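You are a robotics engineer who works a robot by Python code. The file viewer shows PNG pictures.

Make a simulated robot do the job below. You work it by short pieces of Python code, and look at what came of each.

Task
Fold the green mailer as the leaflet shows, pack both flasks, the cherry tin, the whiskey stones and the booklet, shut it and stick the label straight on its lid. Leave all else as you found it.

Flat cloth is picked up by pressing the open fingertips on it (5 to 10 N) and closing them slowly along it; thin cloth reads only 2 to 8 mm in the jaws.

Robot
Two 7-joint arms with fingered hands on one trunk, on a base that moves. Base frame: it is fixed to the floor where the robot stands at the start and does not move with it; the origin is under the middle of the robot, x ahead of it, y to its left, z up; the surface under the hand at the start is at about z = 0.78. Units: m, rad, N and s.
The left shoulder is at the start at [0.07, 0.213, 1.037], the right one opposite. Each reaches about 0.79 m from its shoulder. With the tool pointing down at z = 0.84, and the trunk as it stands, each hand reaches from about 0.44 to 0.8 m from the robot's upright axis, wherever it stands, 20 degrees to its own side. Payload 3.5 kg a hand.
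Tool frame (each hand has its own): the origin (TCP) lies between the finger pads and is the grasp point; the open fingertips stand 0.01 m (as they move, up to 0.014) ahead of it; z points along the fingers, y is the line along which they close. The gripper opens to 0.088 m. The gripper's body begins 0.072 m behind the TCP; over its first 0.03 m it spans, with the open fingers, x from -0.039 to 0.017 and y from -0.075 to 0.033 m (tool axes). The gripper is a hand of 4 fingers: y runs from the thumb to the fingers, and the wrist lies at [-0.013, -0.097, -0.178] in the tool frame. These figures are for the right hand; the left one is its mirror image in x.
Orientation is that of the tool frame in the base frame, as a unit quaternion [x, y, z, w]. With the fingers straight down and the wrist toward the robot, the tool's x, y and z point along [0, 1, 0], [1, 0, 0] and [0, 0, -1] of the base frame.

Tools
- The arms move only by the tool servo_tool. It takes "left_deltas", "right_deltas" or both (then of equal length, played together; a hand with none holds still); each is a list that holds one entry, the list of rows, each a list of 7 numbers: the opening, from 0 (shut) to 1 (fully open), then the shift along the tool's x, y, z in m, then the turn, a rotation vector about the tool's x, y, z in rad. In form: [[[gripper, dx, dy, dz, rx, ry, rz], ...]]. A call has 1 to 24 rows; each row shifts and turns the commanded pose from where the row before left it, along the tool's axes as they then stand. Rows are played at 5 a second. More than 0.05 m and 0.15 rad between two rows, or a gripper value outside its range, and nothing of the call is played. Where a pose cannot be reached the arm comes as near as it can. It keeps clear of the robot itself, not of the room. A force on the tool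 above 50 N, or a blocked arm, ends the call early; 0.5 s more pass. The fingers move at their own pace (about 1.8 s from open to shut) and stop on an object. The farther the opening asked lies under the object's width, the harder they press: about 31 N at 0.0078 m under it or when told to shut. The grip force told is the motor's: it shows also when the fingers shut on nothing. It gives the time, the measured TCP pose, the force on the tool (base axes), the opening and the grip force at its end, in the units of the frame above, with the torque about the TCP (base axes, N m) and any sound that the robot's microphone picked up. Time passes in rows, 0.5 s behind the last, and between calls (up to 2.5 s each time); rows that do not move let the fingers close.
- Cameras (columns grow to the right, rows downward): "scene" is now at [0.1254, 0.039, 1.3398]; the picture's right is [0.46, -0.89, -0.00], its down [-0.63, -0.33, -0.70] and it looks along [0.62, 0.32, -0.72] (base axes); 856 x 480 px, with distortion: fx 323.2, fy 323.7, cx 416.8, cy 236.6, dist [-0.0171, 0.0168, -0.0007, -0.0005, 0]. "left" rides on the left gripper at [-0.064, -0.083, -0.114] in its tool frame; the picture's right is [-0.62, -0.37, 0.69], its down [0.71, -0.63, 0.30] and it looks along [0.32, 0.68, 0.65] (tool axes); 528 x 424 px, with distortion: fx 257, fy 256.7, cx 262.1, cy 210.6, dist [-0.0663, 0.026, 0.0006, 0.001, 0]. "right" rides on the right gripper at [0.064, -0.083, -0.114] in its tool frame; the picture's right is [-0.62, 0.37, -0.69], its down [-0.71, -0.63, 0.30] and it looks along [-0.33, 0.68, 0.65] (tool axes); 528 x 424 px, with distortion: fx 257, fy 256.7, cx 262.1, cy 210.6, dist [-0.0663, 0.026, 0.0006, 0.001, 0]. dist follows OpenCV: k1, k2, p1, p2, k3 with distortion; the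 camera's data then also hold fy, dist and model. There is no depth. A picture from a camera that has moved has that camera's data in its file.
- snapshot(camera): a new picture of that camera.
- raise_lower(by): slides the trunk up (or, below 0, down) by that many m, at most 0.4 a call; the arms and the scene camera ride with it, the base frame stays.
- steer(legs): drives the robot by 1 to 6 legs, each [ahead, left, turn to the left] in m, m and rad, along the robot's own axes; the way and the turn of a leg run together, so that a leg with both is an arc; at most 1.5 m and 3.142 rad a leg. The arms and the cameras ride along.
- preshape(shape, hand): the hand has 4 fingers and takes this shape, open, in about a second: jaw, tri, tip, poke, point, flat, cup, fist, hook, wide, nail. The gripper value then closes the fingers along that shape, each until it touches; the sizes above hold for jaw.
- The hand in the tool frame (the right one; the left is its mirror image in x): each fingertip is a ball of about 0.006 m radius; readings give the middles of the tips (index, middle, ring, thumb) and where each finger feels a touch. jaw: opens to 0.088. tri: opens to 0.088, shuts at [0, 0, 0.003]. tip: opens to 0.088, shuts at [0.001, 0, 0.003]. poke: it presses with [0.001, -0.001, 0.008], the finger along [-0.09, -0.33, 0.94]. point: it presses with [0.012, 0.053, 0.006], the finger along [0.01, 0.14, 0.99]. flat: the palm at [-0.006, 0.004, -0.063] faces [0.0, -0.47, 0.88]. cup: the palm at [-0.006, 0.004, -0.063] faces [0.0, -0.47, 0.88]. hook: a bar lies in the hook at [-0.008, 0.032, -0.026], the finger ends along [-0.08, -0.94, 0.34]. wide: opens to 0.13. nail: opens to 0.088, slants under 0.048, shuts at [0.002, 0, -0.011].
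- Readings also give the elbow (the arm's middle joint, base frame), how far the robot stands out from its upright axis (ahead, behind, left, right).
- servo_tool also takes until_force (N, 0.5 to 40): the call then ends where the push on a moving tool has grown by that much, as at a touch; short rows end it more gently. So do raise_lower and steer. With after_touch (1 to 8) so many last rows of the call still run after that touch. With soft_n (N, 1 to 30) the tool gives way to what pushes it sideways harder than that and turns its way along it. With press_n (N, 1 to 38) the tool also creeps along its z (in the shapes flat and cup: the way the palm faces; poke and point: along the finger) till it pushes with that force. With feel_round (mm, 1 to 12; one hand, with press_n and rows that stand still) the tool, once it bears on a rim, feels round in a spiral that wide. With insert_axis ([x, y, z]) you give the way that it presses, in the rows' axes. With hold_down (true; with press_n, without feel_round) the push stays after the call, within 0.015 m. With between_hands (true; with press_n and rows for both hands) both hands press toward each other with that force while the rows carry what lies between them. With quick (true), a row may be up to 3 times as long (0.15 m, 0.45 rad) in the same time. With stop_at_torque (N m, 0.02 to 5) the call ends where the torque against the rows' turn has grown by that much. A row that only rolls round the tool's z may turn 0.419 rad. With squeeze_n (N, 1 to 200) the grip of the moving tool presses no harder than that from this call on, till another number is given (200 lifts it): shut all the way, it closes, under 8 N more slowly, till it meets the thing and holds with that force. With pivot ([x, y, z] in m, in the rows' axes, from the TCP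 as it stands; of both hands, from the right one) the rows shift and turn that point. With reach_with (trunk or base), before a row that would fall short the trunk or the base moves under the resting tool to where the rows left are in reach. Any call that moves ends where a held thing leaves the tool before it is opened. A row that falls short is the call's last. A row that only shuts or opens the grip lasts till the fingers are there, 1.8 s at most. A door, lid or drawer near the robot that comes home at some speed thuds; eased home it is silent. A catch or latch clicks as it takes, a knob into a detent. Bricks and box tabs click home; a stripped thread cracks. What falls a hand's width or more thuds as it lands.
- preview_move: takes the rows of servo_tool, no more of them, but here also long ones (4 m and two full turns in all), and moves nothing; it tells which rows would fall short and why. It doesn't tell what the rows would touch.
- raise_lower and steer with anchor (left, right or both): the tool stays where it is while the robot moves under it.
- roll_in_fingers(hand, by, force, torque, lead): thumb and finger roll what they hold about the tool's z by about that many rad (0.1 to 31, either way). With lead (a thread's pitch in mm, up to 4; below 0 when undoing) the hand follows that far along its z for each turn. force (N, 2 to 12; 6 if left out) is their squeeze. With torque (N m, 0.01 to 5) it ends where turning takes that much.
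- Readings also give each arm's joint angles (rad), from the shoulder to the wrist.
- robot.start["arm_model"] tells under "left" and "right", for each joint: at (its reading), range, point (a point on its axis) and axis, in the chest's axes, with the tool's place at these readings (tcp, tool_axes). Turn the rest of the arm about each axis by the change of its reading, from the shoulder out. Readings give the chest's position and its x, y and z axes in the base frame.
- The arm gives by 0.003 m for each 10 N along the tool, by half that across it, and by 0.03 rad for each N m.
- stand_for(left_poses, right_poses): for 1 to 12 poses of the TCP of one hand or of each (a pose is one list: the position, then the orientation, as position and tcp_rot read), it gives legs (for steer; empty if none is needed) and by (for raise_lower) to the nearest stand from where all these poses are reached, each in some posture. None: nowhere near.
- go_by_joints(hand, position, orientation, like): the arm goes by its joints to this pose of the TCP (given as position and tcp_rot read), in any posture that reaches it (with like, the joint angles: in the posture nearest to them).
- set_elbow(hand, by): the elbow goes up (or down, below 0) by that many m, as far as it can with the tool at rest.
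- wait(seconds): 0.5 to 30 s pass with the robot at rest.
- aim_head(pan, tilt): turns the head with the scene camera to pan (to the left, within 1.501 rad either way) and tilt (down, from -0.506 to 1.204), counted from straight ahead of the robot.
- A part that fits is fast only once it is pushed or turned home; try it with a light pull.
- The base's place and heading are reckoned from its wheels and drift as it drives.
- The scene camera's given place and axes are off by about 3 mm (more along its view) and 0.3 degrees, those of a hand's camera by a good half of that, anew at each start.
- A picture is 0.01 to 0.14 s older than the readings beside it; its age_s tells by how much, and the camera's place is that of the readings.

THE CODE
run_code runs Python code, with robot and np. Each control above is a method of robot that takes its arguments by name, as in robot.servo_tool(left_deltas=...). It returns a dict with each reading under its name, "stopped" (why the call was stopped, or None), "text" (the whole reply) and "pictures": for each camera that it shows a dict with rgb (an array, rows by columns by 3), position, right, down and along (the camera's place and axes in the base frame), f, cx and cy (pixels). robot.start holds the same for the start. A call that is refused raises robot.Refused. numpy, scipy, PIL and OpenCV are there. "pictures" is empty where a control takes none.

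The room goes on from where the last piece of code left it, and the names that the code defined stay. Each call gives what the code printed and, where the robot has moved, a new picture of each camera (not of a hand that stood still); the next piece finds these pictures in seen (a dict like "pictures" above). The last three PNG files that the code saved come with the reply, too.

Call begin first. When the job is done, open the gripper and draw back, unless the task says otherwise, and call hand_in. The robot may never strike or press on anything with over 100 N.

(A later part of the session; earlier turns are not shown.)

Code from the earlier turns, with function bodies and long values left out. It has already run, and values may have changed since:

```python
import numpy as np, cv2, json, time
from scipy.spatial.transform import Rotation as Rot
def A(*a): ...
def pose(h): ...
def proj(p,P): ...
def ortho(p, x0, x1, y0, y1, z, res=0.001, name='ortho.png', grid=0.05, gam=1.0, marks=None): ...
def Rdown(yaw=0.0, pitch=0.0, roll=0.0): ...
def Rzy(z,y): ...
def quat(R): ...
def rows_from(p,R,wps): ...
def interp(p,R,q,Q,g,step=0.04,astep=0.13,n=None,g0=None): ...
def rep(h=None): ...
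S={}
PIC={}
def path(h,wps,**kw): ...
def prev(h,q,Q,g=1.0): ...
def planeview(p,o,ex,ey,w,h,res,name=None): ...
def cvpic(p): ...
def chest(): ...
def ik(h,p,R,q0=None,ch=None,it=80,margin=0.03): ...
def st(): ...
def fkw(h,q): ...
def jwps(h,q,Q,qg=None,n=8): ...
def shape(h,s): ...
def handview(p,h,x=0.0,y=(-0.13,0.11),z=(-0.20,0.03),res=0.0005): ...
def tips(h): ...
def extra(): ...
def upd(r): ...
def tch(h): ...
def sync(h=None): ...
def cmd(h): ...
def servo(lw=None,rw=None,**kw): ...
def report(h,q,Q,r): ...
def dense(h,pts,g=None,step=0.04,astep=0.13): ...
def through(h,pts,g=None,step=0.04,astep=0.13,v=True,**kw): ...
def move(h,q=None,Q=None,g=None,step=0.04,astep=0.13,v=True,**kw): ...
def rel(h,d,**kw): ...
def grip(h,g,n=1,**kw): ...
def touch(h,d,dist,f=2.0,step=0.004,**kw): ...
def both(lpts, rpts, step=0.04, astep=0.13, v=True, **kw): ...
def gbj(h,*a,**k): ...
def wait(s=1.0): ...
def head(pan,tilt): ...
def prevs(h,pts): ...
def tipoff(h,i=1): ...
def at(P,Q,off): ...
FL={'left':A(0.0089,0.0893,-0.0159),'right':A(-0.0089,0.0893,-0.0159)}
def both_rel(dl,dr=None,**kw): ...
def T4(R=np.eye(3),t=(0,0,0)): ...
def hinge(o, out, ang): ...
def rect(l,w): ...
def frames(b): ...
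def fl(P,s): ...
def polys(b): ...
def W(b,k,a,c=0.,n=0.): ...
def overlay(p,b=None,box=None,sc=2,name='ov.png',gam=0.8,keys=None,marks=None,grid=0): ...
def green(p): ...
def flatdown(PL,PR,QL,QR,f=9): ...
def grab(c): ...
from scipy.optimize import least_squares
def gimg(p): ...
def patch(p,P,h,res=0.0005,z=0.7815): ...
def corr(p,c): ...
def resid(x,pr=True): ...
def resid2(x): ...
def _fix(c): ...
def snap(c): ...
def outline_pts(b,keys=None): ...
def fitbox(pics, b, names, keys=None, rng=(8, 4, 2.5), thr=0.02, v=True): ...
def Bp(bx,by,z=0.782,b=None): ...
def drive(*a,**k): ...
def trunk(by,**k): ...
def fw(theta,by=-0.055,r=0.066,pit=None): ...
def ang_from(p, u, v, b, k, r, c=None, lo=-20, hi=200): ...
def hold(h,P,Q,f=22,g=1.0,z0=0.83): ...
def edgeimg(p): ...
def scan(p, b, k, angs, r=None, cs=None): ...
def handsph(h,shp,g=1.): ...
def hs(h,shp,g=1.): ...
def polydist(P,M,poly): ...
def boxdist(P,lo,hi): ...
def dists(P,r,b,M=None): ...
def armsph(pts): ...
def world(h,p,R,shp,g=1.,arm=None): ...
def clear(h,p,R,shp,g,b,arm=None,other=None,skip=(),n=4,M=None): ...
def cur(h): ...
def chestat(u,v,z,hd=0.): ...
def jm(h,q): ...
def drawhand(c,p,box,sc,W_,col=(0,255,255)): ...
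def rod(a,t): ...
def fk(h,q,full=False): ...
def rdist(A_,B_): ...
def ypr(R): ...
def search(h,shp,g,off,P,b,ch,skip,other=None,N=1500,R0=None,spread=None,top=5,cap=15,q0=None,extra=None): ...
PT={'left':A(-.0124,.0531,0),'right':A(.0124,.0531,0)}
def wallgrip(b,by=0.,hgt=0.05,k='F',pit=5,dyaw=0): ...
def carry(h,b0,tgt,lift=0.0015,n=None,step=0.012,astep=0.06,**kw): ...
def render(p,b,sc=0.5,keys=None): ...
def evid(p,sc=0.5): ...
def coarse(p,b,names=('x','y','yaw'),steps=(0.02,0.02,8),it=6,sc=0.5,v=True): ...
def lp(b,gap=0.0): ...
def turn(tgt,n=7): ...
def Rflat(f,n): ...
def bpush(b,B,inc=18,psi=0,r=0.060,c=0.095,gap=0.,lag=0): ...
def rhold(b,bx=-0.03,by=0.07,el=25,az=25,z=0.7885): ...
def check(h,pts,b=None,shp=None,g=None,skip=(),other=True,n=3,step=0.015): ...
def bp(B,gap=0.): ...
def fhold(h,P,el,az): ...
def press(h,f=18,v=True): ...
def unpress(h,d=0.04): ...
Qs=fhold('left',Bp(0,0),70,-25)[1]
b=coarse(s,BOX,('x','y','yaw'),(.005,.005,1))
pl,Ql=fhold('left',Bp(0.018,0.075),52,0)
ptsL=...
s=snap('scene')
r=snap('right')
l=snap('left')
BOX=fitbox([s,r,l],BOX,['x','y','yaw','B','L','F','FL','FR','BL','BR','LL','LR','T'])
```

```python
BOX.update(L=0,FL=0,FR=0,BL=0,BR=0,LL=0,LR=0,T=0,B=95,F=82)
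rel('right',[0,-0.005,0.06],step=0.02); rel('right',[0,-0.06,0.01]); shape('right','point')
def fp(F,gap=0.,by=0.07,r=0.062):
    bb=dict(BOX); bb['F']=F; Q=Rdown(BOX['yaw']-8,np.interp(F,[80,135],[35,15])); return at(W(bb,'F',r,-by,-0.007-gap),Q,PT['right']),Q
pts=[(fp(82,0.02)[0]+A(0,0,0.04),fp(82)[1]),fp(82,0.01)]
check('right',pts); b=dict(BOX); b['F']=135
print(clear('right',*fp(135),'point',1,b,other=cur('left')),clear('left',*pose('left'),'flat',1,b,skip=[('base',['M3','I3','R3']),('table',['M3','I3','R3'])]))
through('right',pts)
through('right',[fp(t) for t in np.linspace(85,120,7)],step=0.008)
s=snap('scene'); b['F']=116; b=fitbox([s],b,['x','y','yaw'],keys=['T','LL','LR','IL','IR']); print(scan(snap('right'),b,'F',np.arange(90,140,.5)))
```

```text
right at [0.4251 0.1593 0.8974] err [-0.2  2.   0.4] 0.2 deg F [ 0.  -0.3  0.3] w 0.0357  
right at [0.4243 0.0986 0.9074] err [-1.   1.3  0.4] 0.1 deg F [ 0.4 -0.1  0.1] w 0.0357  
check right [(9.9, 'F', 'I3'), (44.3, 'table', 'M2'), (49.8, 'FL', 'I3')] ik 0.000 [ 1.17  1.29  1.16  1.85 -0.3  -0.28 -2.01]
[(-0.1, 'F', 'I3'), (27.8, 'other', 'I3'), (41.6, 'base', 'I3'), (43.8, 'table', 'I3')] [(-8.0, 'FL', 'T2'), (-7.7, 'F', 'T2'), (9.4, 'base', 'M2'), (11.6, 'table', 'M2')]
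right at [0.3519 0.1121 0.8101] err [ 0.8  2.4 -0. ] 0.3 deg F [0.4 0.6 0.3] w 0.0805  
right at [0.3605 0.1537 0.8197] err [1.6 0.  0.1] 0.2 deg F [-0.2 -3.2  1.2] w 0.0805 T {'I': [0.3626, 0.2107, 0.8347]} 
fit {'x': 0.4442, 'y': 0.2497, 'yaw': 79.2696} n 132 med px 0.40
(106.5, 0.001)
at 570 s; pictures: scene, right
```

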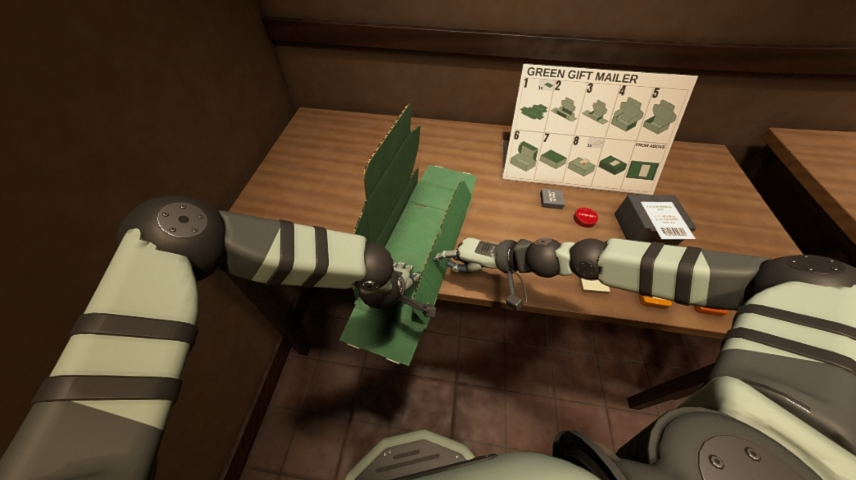

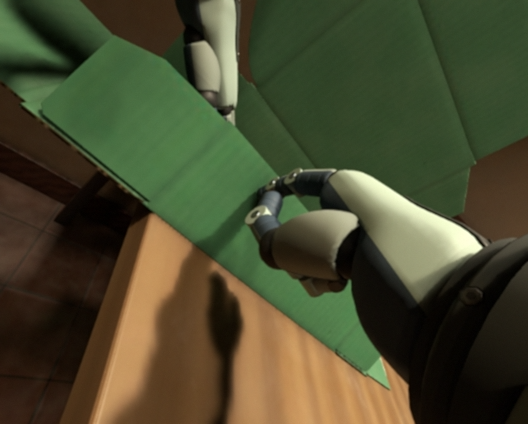

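```python
BOX.update({k:b[k] for k in('x','y','yaw')})
p,R=cmd('left'); c0=p+R@FL['left']; b=dict(BOX); b['F']=136
for dz in (-10,-16,-22):
    Rn=Rot.from_euler('z',dz,degrees=True).as_matrix()@R; pn=at(c0,Rn,FL['left']); q,e,a,arm=ik('left',pn,Rn)
    print(dz,clear('left',pn+A(0,0,0.007),Rn,'flat',1,b,arm,skip=[('base',['M3','I3','R3','M2']),('table',['M3','I3','R3','M2'])]))
Rn=Rot.from_euler('z',-14,degrees=True).as_matrix()@R
through('left',[(at(c0,Rn,FL['left']),Rn)],astep=0.04)
through('right',[fp(t) for t in (126,131,136)],step=0.006)
s=snap('scene'); b=fitbox([s],b,['x','y','yaw'],keys=['T','LL','LR','IL','IR']); r=snap('right'); b['F']=134; overlay(r,b,(0,0,528,424),2,'a.png',keys=['F','FL','FR'])
through('right',[fp(t) for t in np.linspace(130,75,6)],step=0.01)
s=snap('scene'); r=snap('right'); b['F']=90; b=fitbox([s,r],b,['x','y','yaw','F'],keys=['T','LL','LR','IL','IR','FL','FR']); print(scan(r,b,'F',np.arange(70,120,.5)),scan(s,b,'F',np.arange(70,120,.5)))
overlay(snap('left'),b,(0,0,528,424),2,'b.png')
```

```text
-10 [(-2.1, 'FL', 'T2'), (1.9, 'F', 'T2'), (5.4, 'base', 'R2'), (7.6, 'table', 'R2')]
-16 [(3.6, 'FL', 'T2'), (5.4, 'base', 'R2'), (7.3, 'F', 'T2'), (7.6, 'table', 'R2')]
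-22 [(-0.9, 'LL', 'ring'), (5.4, 'base', 'R2'), (7.6, 'table', 'R2'), (8.7, 'FL', 'T2')]
left at [0.2821 0.2921 0.7825] err [ 3.9 -2.4  9.7] 3.1 deg F [-2.1  0.3 16.8] w 0.0001 T {'M': [0.3724, 0.2796, 0.783]} 
right at [0.3634 0.1684 0.8189] err [0.8 0.7 3.5] 0.4 deg F [-0.9 -4.8  3.6] w 0.0 T {'I': [0.3661, 0.2263, 0.8293]} 
fit {'x': 0.4436, 'y': 0.2498, 'yaw': 79.2777} n 133 med px 0.42
right at [0.3547 0.1147 0.809 ] err [1.2 1.1 0.4] 0.4 deg F [ 0.2 -0.6 -0.5] w 0.0  
fit {'x': 0.4435, 'y': 0.2497, 'yaw': 79.2514, 'F': 88.7963} n 232 med px 0.49
(90.5, 0.0) (80.0, 0.035)
at 576 s; pictures: scene, right, left, a.png, b.png
```

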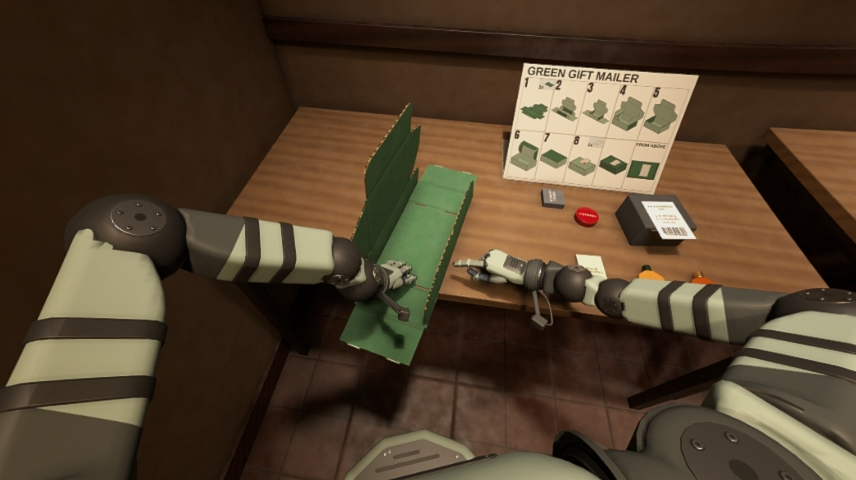

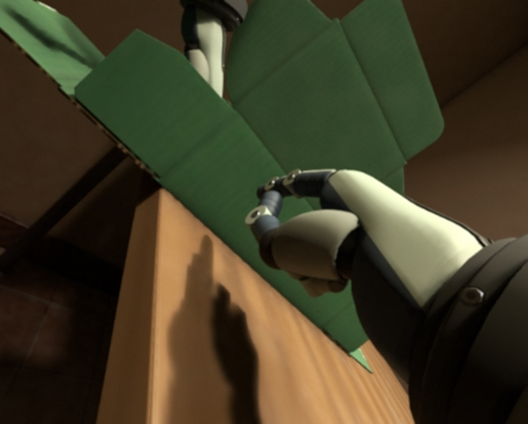

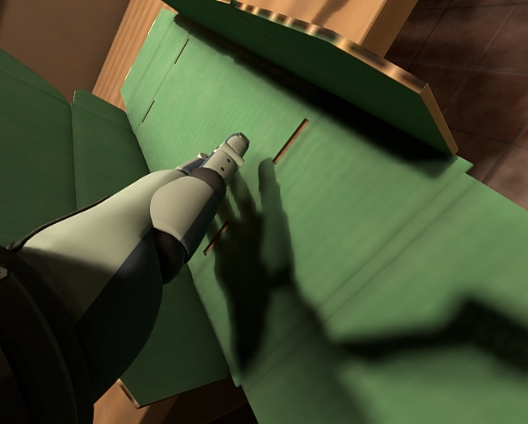

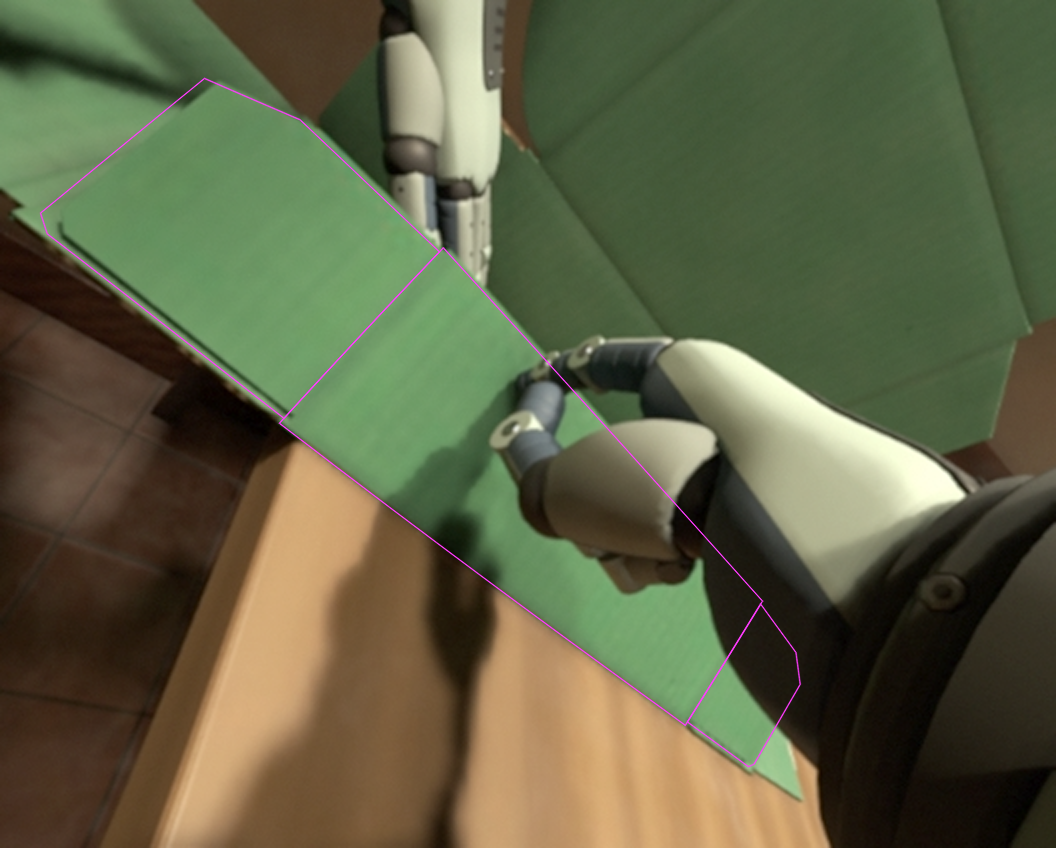

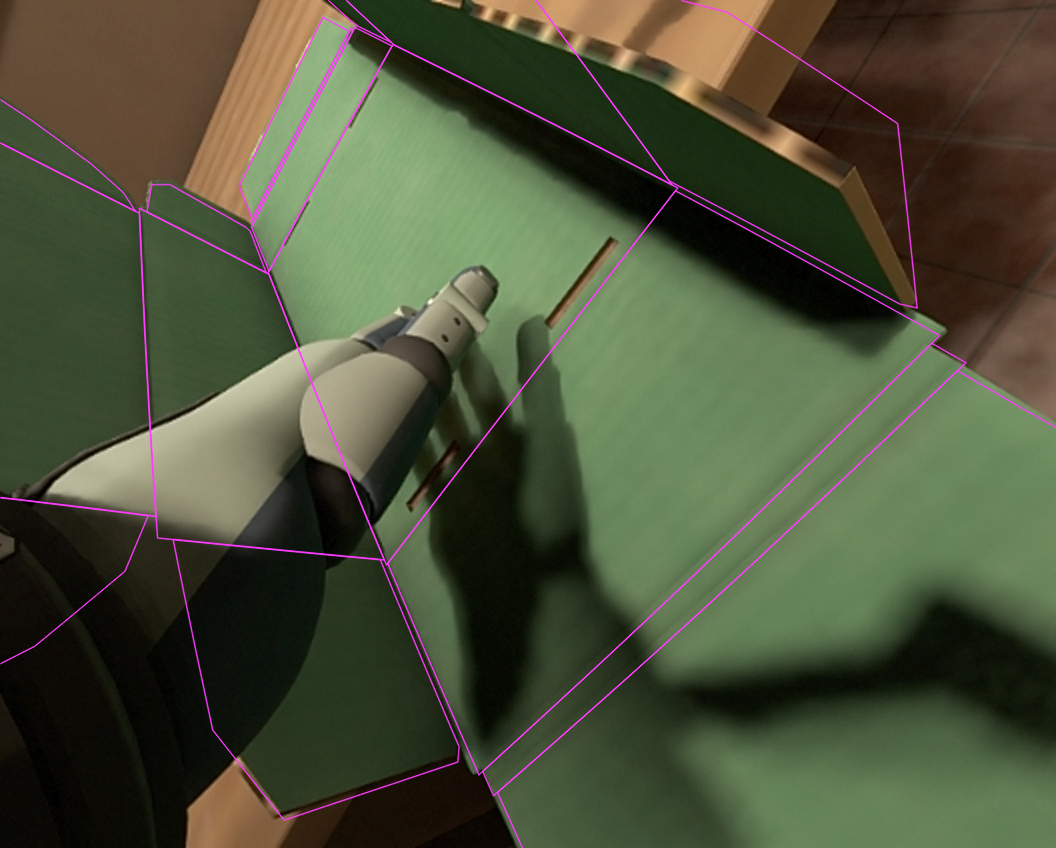

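```python
BOX.update({k:b[k] for k in('x','y','yaw')})
def fitpts(b,names,obs,v=True):
    # obs: (pic, panel, a, c, u, v)
    x0=np.array([b[n] for n in names],float); sc=np.array([0.001 if n in('x','y','dz') else 1. for n in names])
    def f(x):
        bb=dict(b); bb.update(zip(names,x0+x*sc)); return np.r_[np.concatenate([proj(p,W(bb,k,a,c))[0]-(u,v_) for p,k,a,c,u,v_ in obs]),x*0.01]
    s_=least_squares(f,np.zeros(len(names))); bb=dict(b); bb.update(zip(names,map(float,x0+s_.x*sc)))
    if v: print({n:round(bb[n],4) for n in names},np.round(s_.fun[:2*len(obs)],1))
    return bb
l=PIC['left']
b=fitpts(BOX,['F'],[(l,'FL',0.077,0.060,425,88)])
overlay(l,b,(0,0,528,424),2,'b.png'); overlay(s,b,(330,140,540,380),4,'a.png')
```

```text
{'F': 95.6679} [0.2 0.2]
at 576 s; pictures: b.png, a.png
```

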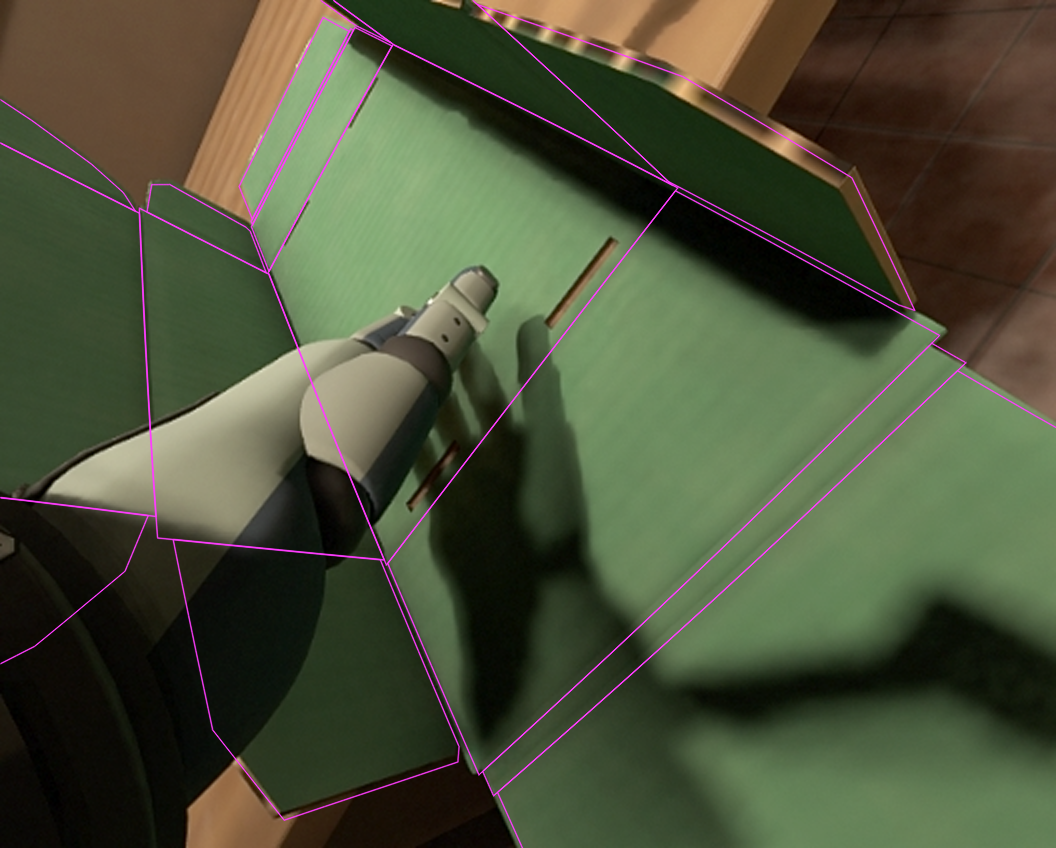

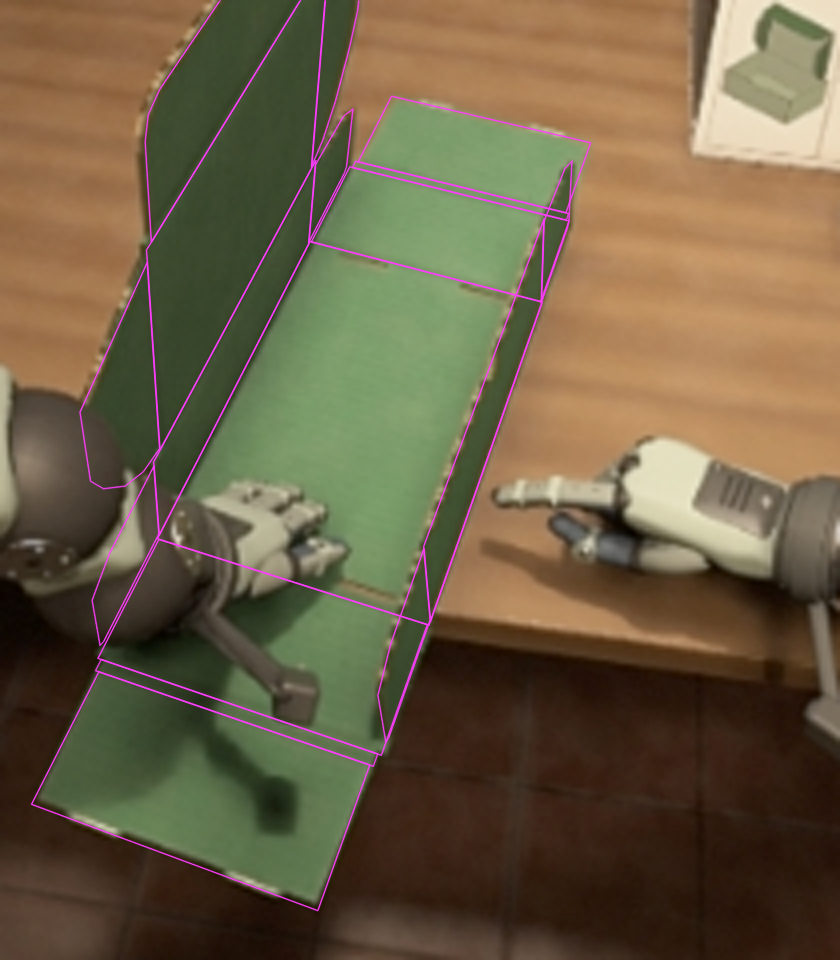

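```python
BOX['F']=96
def fin(F,gap=0.,by=-0.03,r=0.066):
    bb=dict(BOX); bb['F']=F; Q=Rdown(BOX['yaw']-8,0); return at(W(bb,'F',r,-by,0.009+gap),Q,PT['right']),Q
p,Q=fin(96,0.012)
pts=[(cmd('right')[0]+A(0,0,0.07),cmd('right')[1]),(p+A(0,0,0.05),Q),(p,Q)]
if check('right',pts)>3:
    through('right',pts)
    for tgt in (84,):
        through('right',[fin(t) for t in np.linspace(96,tgt,4)],step=0.005); wait(1); print(S['right_contact_force'])
        l=snap('left'); b=dict(BOX); b['F']=tgt; overlay(l,b,(200,0,528,220),3,'a.png',grid=20)
        through('right',[fin(96,0.012)],step=0.005)
        l=snap('left'); b['F']=92; overlay(l,b,(200,0,528,220),3,'b.png',grid=20)
```

```text
check right [(5.0, 'F', 'T3'), (55.6, 'FL', 'I3'), (56.2, 'base', 'I3')] ik 0.000 [ 1.62  0.87  1.26  1.44  0.67 -0.24 -1.79]
right at [0.4568 0.1383 0.8463] err [-0.6  2.7  1.9] 0.3 deg F [ 0.6 -0.4 -0.1] w 0.0  
right at [0.4519 0.112  0.848 ] err [-0.7  1.7  0.4] 0.3 deg F [-0.5  0.   0. ] w 0.0807  
[0.3073 0.4422 1.3   ]
right at [0.4577 0.1369 0.8447] err [0.3 1.3 0.3] 0.3 deg F [0.8 0.6 0.9] w 0.0805
at 582 s; pictures: scene, right, a.png, b.png
```

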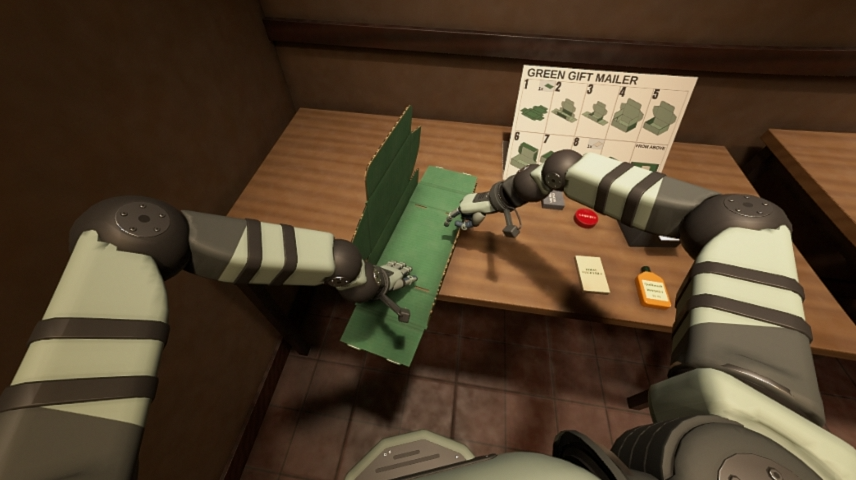

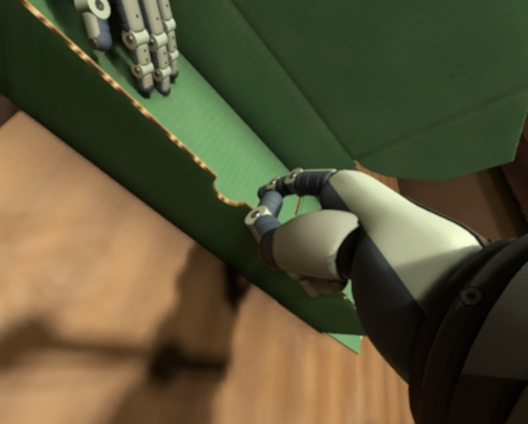

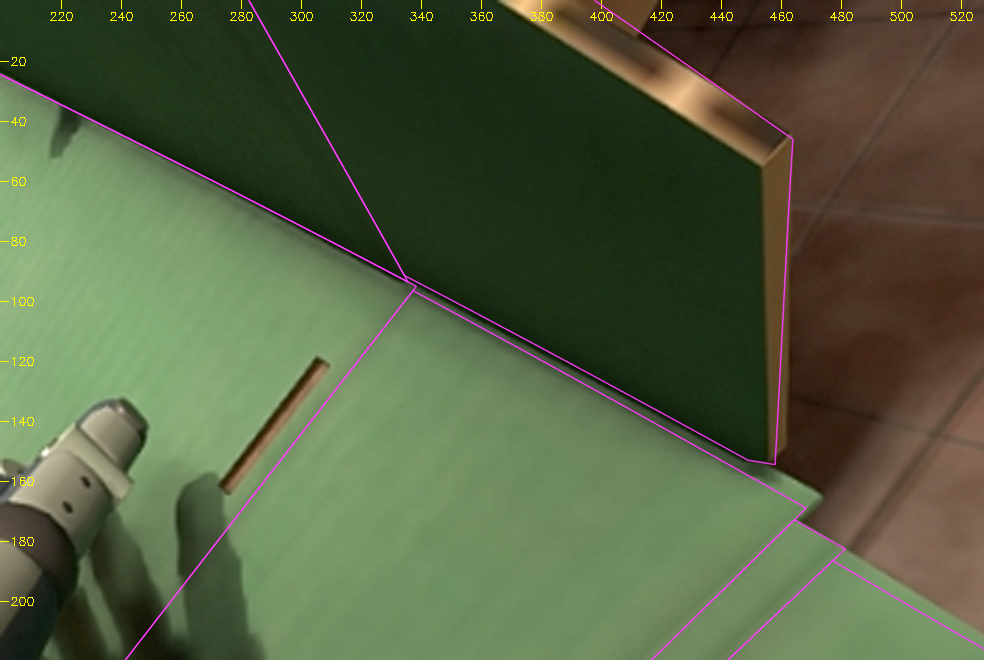

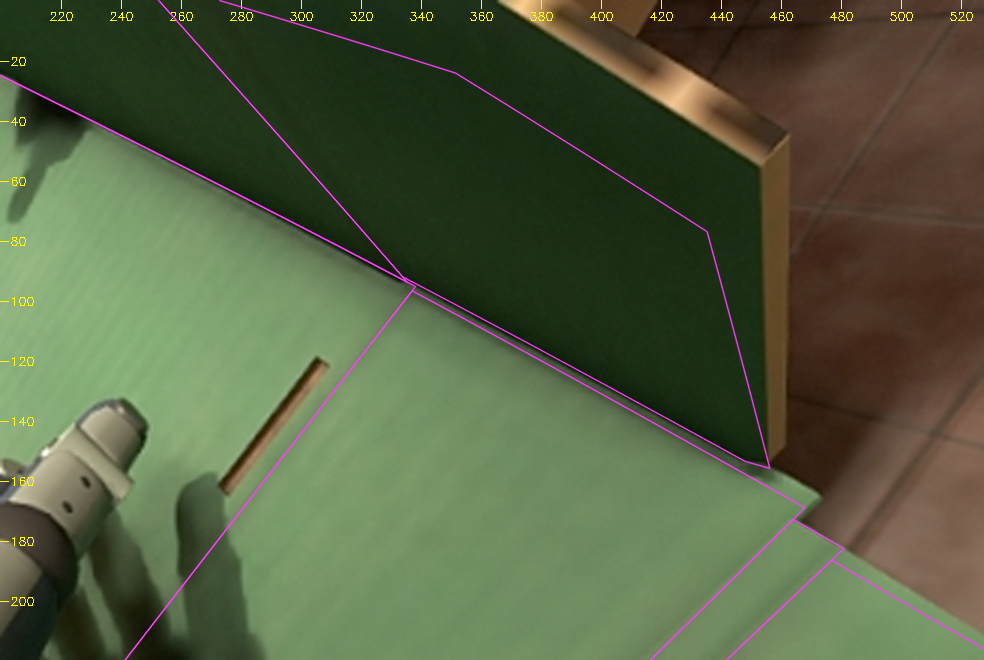

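```python
BOX['F']=85
def bin_(B,gap=0.,by=-0.03,r=0.066):
    bb=dict(BOX); bb['B']=B; Q=Rdown(BOX['yaw']-8,12); return at(W(bb,'B',r,by,0.009+gap),Q,PT['right']),Q
p,Q=bin_(95,0.012)
pts=[(cmd('right')[0]+A(0,0.01,0.02),cmd('right')[1]),(p+A(0,-0.02,0.02),Q),(p,Q)]
if check('right',pts)>2 and prevs('right',pts):
    through('right',pts,step=0.025)
    through('right',[bin_(t) for t in (95,93,91)],step=0.003)
    through('right',[bin_(95,0.02)],step=0.01)
    s=snap('scene'); BOX['B']=91; BOX=fitbox([s],BOX,['B'],keys=['T','LL','LR'])
    pts=[(cmd('right')[0]+A(0,-0.03,0.05),cmd('right')[1]),(fp(85,0.02,by=0.0)[0]+A(0,0,0.06),fp(85)[1]),fp(85,0.01,by=0.03,r=0.066)]
    if check('right',pts)>2:
        through('right',pts); through('right',[fp(t,by=0.03,r=0.066) for t in (85,88,90.5)],step=0.003); through('right',[fp(85,0.015,by=0.03,r=0.066)],step=0.008)
        l=snap('left'); b=dict(BOX); b['F']=90; overlay(l,b,(200,0,528,220),3,'b.png',grid=20)
```

```text
check right [(13.7, 'F', 'T3'), (14.0, 'B', 'I3'), (14.6, 'L', 'I2')] ik 0.000 [ 1.44  0.66  1.36  1.25  0.43 -0.21 -1.77]
right at [0.4783 0.2487 0.835 ] err [-0.2  2.4  1.1] 0.2 deg F [-0.2  0.4  0.5] w 0.0805  
right at [0.4809 0.2642 0.8376] err [-0.7  1.7  1.8] 0.2 deg F [-0.2 -0.8  0.2] w 0.0  
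right at [0.4771 0.2394 0.8332] err [0. 1. 0.] 0.2 deg F [-0.1 -0.4 -0.3] w 0.0  
fit {'B': 90.1694} n 69 med px 0.23
check right [(9.9, 'F', 'I3'), (34.7, 'B', 'I3'), (34.9, 'L', 'I3')] ik 0.000 [ 1.19  1.26  1.27  1.72 -0.18 -0.36 -1.95]
right at [0.3918 0.1067 0.8172] err [0.  1.3 1. ] 0.1 deg F [ 0.1 -0.  -0.6] w 0.0  
right at [0.3948 0.1207 0.8192] err [ 0.3  0.3 -0.4] 0.4 deg F [-0.8 -0.9  0.3] w 0.0 T {'I': [0.3974, 0.1743, 0.846]} 
right at [0.3913 0.1017 0.8161] err [0.4 1.2 0.3] 0.2 deg F [-0.5 -0.8 -0.3] w 0.0
at 592 s; pictures: scene, right, b.png
```

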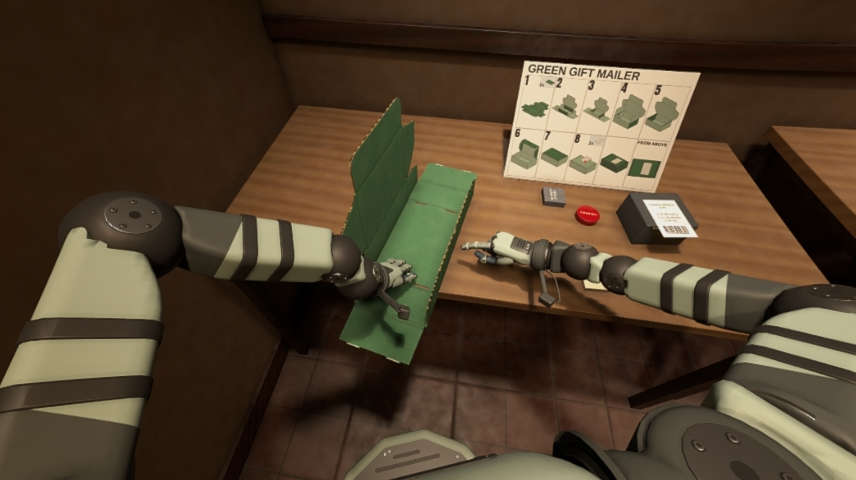

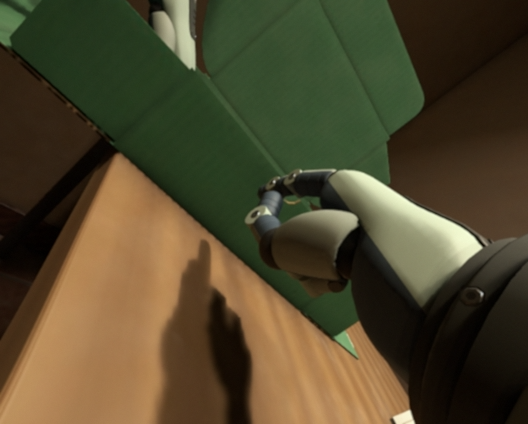

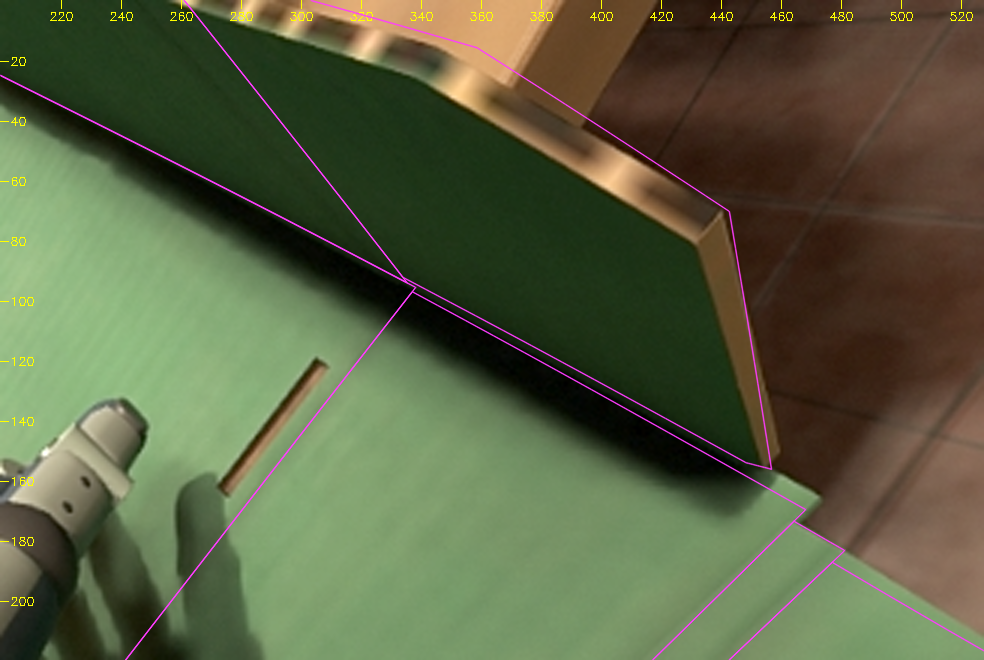

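```python
BOX['F']=91.3
s=snap('scene'); l=snap('left'); r=snap('right')
b=coarse(s,BOX,('B',),(2,)); b=fitbox([s,r,l],b,['B','L'],keys=['T','LL','LR','BR','BL'])
overlay(s,b,(300,80,540,380),3.5,'a.png'); overlay(l,b,(0,0,528,424),2,'b.png')
```

```text
coarse {'B': 90.4194}
fit {'B': 91.495, 'L': -1.8478} n 157 med px 0.68
at 592 s; pictures: a.png, b.png
```

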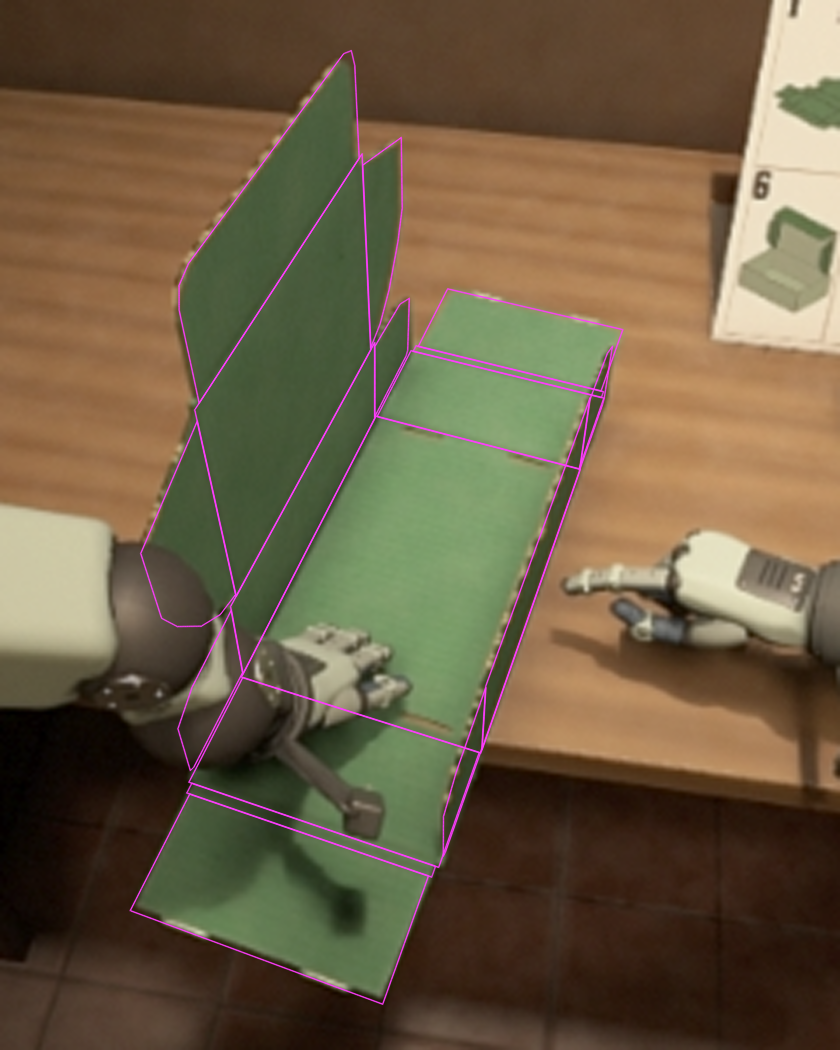

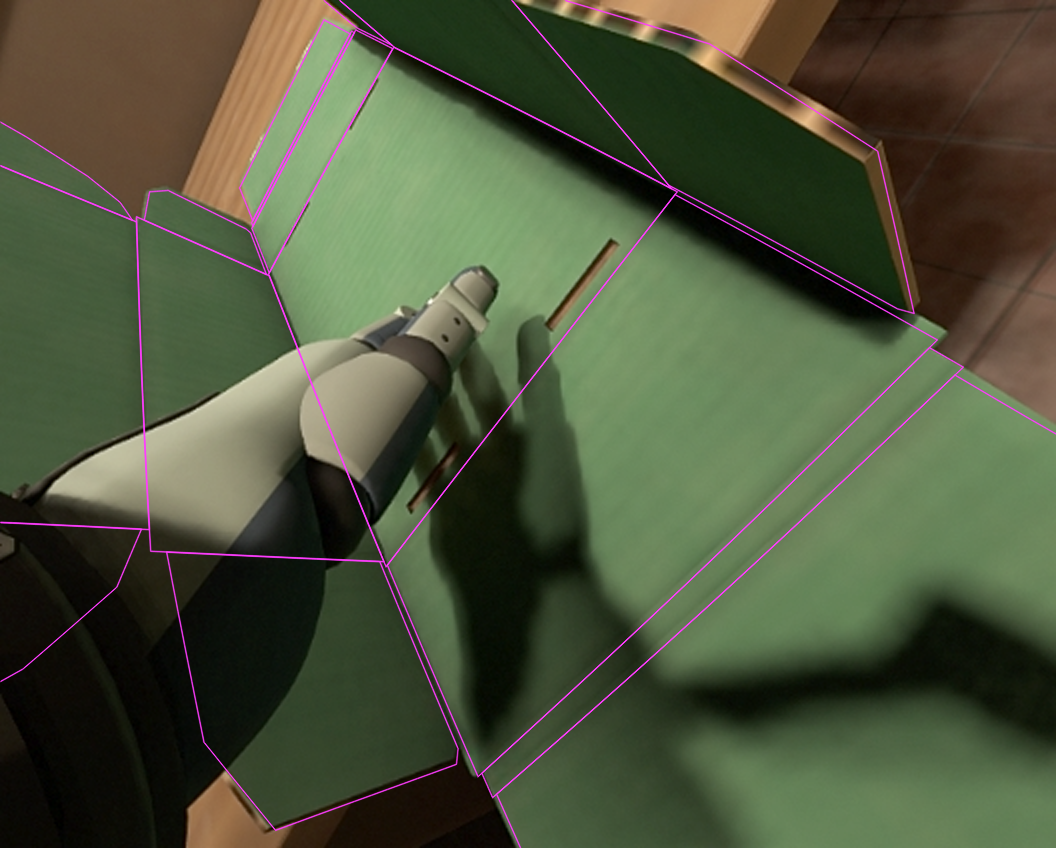

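```python
BOX.update(B=90.3,L=0)
rel('right',[0,-0.02,0.08]); shape('right','jaw')
Qh=Rdown(BOX['yaw']-12,1); ph=Bp(-0.002,-0.06,0.803)
pts=[(ph+A(0,-0.02,0.11),Qh),(ph+A(0,0,0.085),Qh),(ph,Qh)]
if check('right',pts,g=0.9)>3 and prevs('right',pts):
    through('right',pts,g=0.9,step=0.025); press('right',20)
    unpress('left',0.03); 
    pts=[(at([0.25,0.26,0.87],Ql,FL['left']),Ql),(at([0.20,0.30,0.885],Qs,FL['left']),Qs)]
    if check('left',pts)>3 and prevs('left',pts): through('left',pts)
s=snap('scene'); BOX=fitbox([s],BOX,['x','y','yaw','B'],keys=['T','LL','LR','IL','IR'])
```

```text
right at [0.3913 0.0814 0.8969] err [0.4 0.9 1.1] 0.2 deg F [0.4 0.3 0.3] w 0.0  
check right [(12.2, 'base', 'T3'), (14.4, 'table', 'T3'), (26.8, 'F', 'T3')] ik 0.000 [ 1.49  0.48  1.27  0.99  0.59 -0.27 -1.72]
right at [0.5019 0.2384 0.8048] err [-0.2  1.9  1.8] 0.3 deg F [-0.1 -0.3  0.2] w 0.0794  
   >> stopped in row 6 (right hand) : the force on the tool changed by as much as was asked; the commanded pose now lies on the row's line, as far along as the tool got
right at [0.5043 0.2396 0.7908] err [ 1.3  1.3 10.7] 0.7 deg F [-3.  -1.9 18.1] w 0.0781 T {'M': [0.5292, 0.2797, 0.7826], 'T': [0.4837, 0.1934, 0.7822]} 
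check left [(28.2, 'FL', 'T3'), (29.4, 'base', 'M3'), (31.6, 'table', 'M3')] ik 0.000 [ 2.16  0.34  1.14  2.3   0.98 -0.15 -0.44]
left at [0.1153 0.3258 0.9141] err [-3.1 -2.4 -0.2] 3.4 deg F [-0.8 -0.3 -0.9] w 0.0001  
fit {'x': 0.4444, 'y': 0.2485, 'yaw': 79.33, 'B': 89.9555} n 136 med px 0.47
at 606 s; pictures: scene, right, left
```

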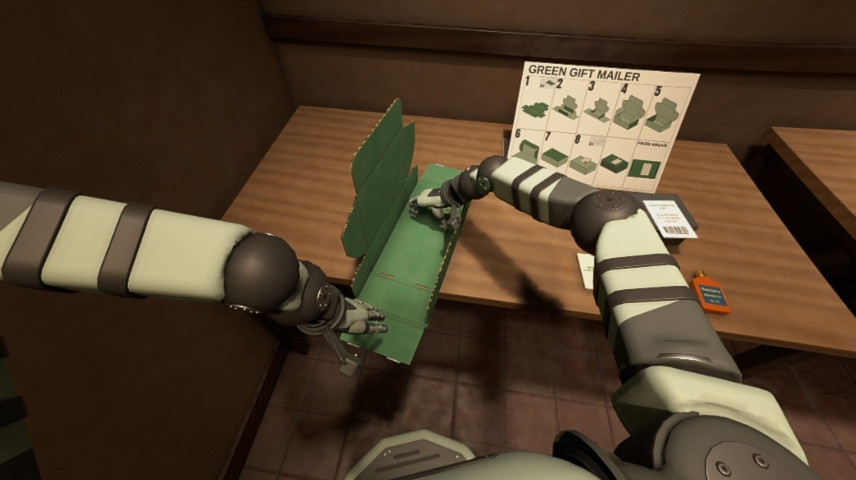

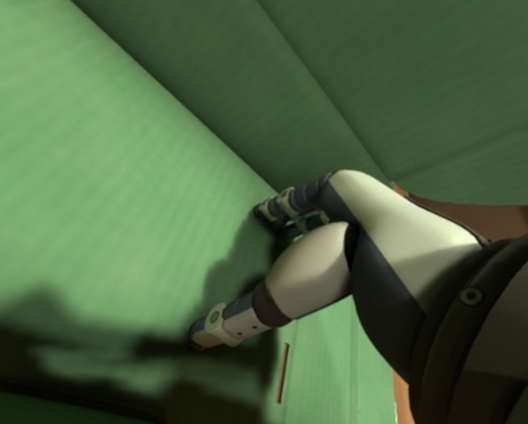

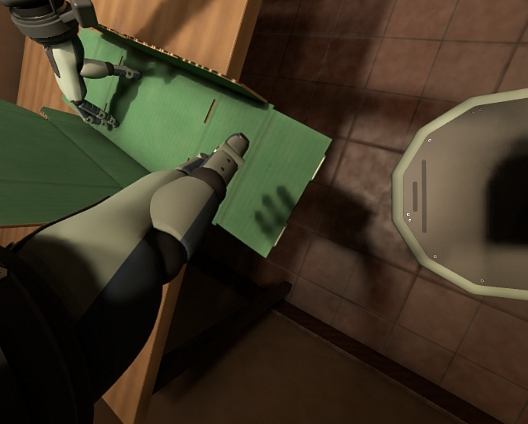

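```python
sync('left')
lib12=r'''
def cost_pose(h,shp,g,p,R,b,M,other,soft,cap=0.014):
    P,r,lab=world(h,p,R,shp,g); D=dists(P,r,b,M); c=0.
    if other is not None: D['other']=(np.linalg.norm(P[:,None]-other[0][None],axis=2)-other[1][None]).min(1)-r
    for k,d in D.items():
        need=np.full(len(d),cap)
        for kk,ll,val in soft:
            if kk==k or kk=='*': need[np.isin(lab,ll)]=val
        c+=(np.maximum(0,need-d).max()/0.005)**2
    return c
def plan(h,shp,g,off,items,R0,soft,other=None,pref=None,q0=None,ch=None,wc=0.004,wp=0.0005,it=60,v=True):
    # items: (tip point, box state); returns poses; hill-climbs the orientation with continuity
    rs=np.random.RandomState(0); R=R0; q=np.array(S[h+'_joint angles']) if q0 is None else q0; out=[]
    for i,(P,b) in enumerate(items):
        M=frames(b); Rp=R; pf=R0 if pref is None else (pref[i] if isinstance(pref,list) else pref); gi=g[i] if isinstance(g,(list,np.ndarray)) else g; of=off[i] if isinstance(off,list) else off
        f=lambda X:cost_pose(h,shp,gi,at(P,X,of),X,b,M,other,soft)+(wc*rdist(X,Rp)**2 if i else 0)+wp*rdist(X,pf)**2
        best=f(R); sg=8
        for k in range(it if i else 3*it):
            X=Rot.from_rotvec(rs.randn(3)*np.radians(sg*(0.25+rs.rand()))*0.6).as_matrix()@R; c=f(X)
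            if c<best: best=c; R=X
        p=at(P,R,of); q,e,a,arm=ik(h,p,R,q,ch,it=30); out.append((p,R,gi))
        if v:
            cl=clear(h,p,R,shp,gi,b,arm,other,skip=[(k_,l_) for k_,l_,_ in soft],n=2,M=M); c2=clear(h,p,R,shp,gi,b,None,None,n=1,M=M)
            print(i,ypr(R),cl,c2,'ik %.3f'%(e+.1*a),jm(h,q))
    return out
def ear_items(b,k,angs,a=0.063,c=0.052,gap=0.):
    sg={'FL':1,'FR':-1,'BL':-1,'BR':1}[k]; out=[]
    for t in angs:
        bb=dict(b); bb[k]=t; out.append((W(bb,k,a,sg*c,-0.0068-gap),bb))
    return out
'''
open('lib12.py','w').write(lib12); exec(lib12)
angs=[-12]+list(np.arange(0,141,14.))
it=ear_items(BOX,'BL',angs); it[0]=(it[0][0],it[1][1])
PBL=plan('left','point',1.,PT['left'],it,Rdown(-50,10,0),[('BL',['I3'],-0.001),('BL',['I2'],0.002)],other=cur('right'),pref=Rdown(-35,5,0))
b=dict(BOX); b['BL']=92
it=ear_items(b,'FL',angs); it[0]=(it[0][0],it[1][1])
PFL=plan('left','point',1.,PT['left'],it,Rdown(-10,10,0),[('FL',['I3'],-0.001),('FL',['I2'],0.002)],other=cur('right'),pref=Rdown(-10,5,0))
```

```text
0 [-35.   5.   1.] [(25.4, 'BL', 'I1'), (36.7, 'LL', 'I1')] [(13.0, 'BL', 'I3')] ik 0.000 (0.52, 4)
1 [-34.   6.  -2.] [(18.6, 'BL', 'I1'), (33.7, 'LL', 'I1')] [(0.0, 'BL', 'I3')] ik 0.000 (0.5, 4)
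2 [-34.   7.  -3.] [(19.1, 'BL', 'I1'), (31.1, 'LL', 'I1')] [(-0.0, 'BL', 'I3')] ik 0.000 (0.49, 4)
3 [-34.   8.  -4.] [(19.0, 'BL', 'I1'), (25.2, 'LL', 'palm')] [(-0.1, 'BL', 'I3')] ik 0.000 (0.48, 4)
4 [-34.   8.  -4.] [(15.4, 'LL', 'palm'), (18.2, 'BL', 'I1')] [(-0.1, 'BL', 'I3')] ik 0.000 (0.48, 4)
5 [-30.  13.  -9.] [(13.2, 'LL', 'palm'), (18.9, 'BL', 'I1')] [(-0.2, 'BL', 'I3')] ik 0.000 (0.5, 4)
6 [-26.  20. -13.] [(13.6, 'LL', 'palm'), (20.1, 'BL', 'I1')] [(-0.3, 'BL', 'I3')] ik 0.000 (0.54, 4)
7 [-20.  26. -13.] [(13.3, 'LL', 'palm'), (20.7, 'BL', 'I1')] [(-0.4, 'BL', 'I3')] ik 0.000 (0.55, 4)
8 [-15.  32. -14.] [(12.7, 'LL', 'palm'), (20.4, 'BL', 'I1')] [(-0.4, 'BL', 'I3')] ik 0.000 (0.59, 4)
9 [ -9.  37. -15.] [(12.9, 'LL', 'palm'), (18.9, 'BL', 'I1')] [(-0.5, 'BL', 'I3')] ik 0.000 (0.67, 4)
10 [ -2.  42. -16.] [(13.2, 'BL', 'R1'), (13.3, 'LL', 'palm')] [(-0.6, 'BL', 'I3')] ik 0.000 (0.63, 5)
11 [ 11.  43. -16.] [(12.8, 'BL', 'R1'), (13.9, 'B', 'R1')] [(-0.6, 'BL', 'I3')] ik 0.000 (0.38, 5)
0 [-10.   5.  -1.] [(18.3, 'FL', 'M1'), (48.6, 'SL', 'I3')] [(10.2, 'FL', 'I2')] ik 0.000 (0.19, 2)
1 [-11.   6.   6.] [(15.8, 'FL', 'T3'), (45.3, 'SL', 'I3')] [(-0.8, 'FL', 'I3')] ik 0.000 (0.11, 2)
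2 [-11.   7.   9.] [(18.3, 'FL', 'I1'), (44.6, 'SL', 'I3')] [(-0.8, 'FL', 'I3')] ik 0.000 (0.09, 2)
3 [-12.   9.  10.] [(19.2, 'FL', 'I1'), (44.3, 'SL', 'I3')] [(-0.7, 'FL', 'I3')] ik 0.000 (0.13, 2)
4 [-12.   9.  10.] [(19.4, 'FL', 'I1'), (44.0, 'SL', 'I3')] [(-0.6, 'FL', 'I3')] ik 0.000 (0.2, 2)
5 [-12.  10.   9.] [(19.7, 'FL', 'I1'), (43.7, 'SL', 'I3')] [(-0.5, 'FL', 'I3')] ik 0.000 (0.25, 2)
6 [-12.  10.   9.] [(19.1, 'FL', 'I1'), (36.2, 'BL', 'I3')] [(-0.4, 'FL', 'I3')] ik 0.000 (0.3, 2)
7 [-12.  10.   9.] [(18.1, 'FL', 'I1'), (23.0, 'BL', 'I3')] [(-0.3, 'FL', 'I3')] ik 0.000 (0.33, 2)
8 [-11.  11.   7.] [(17.0, 'BL', 'I3'), (17.3, 'FL', 'I1')] [(-0.2, 'FL', 'I3')] ik 0.000 (0.36, 2)
9 [-12.  13.   5.] [(17.2, 'FL', 'I1'), (19.6, 'BL', 'R1')] [(-0.2, 'FL', 'I3')] ik 0.000 (0.39, 2)
10 [-9. 13.  7.] [(12.8, 'BL', 'R1'), (14.7, 'FL', 'I1')] [(-0.1, 'FL', 'I3')] ik 0.000 (0.31, 2)
11 [-7. 12.  7.] [(12.3, 'FL', 'I1'), (13.6, 'BL', 'R1')] [(-0.1, 'FL', 'I2')] ik 0.000 (0.26, 2)
at 606 s; pictures: none, as the robot has not moved
```

```python
shape('left','point')
p,Q,_=PBL[0]
pts=[(cmd('left')[0]+A(0,0.04,0.03),cmd('left')[1]),(p+A(-0.04,0.02,0.05),Q),(p,Q)]
if check('left',pts)>3 and prevs('left',pts+PBL[1:]):
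    through('left',pts)
    through('left',PBL[1:10],step=0.01,astep=0.1)
    it=ear_items(BOX,'BL',[130]); Q=PBL[10][1]; through('left',[(at(it[0][0],Q,PT['left']),Q)],step=0.008)
    s=snap('scene'); b=dict(BOX); b['BL']=128; overlay(s,b,(300,170,500,380),4,'a.png')
    back=[(at(P,Q_,PT['left']),Q_) for (P,_),(_,Q_,_) in zip(ear_items(BOX,'BL',[115,100,85,72]),PBL[9:5:-1])]
    through('left',back,step=0.01); rel('left',[-0.02,0,0.045],step=0.015)
    s=snap('scene'); l=snap('left'); b['BL']=88; overlay(s,b,(300,170,500,380),4,'b.png'); overlay(l,b,(0,0,528,424),2,'c.png')
```

```text
check left [(13.0, 'BL', 'I3'), (36.7, 'LL', 'I1'), (48.9, 'SL', 'I3')] ik 0.000 [ 1.75  0.85  0.97  1.99  0.37  0.14 -1.53]
left at [0.2478 0.4266 0.8294] err [1.7 2.5 0.7] 0.4 deg F [ 0.2 -0.5  0.1] w 0.0807  
left at [0.3065 0.309  0.7972] err [ 1.   0.9 -1.3] 0.4 deg F [-0.9  0.1  1.5] w 0.0807 T {'I': [0.349, 0.2929, 0.8267]} 
left at [0.3255 0.3098 0.7928] err [-0.6  1.7 -2.2] 0.2 deg F [-1.9 -1.2 -0.7] w 0.0 T {'I': [0.3693, 0.298, 0.8313]} 
left at [0.2628 0.3356 0.8116] err [-0.1  2.3 -0.6] 0.5 deg F [-0.7 -0.   0.1] w 0.0805  
left at [0.2424 0.3344 0.8549] err [-0.5  1.1 -2.3] 0.4 deg F [0.5 0.6 0.6] w 0.0805
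at 619 s; pictures: scene, left, a.png, b.png, c.png
```

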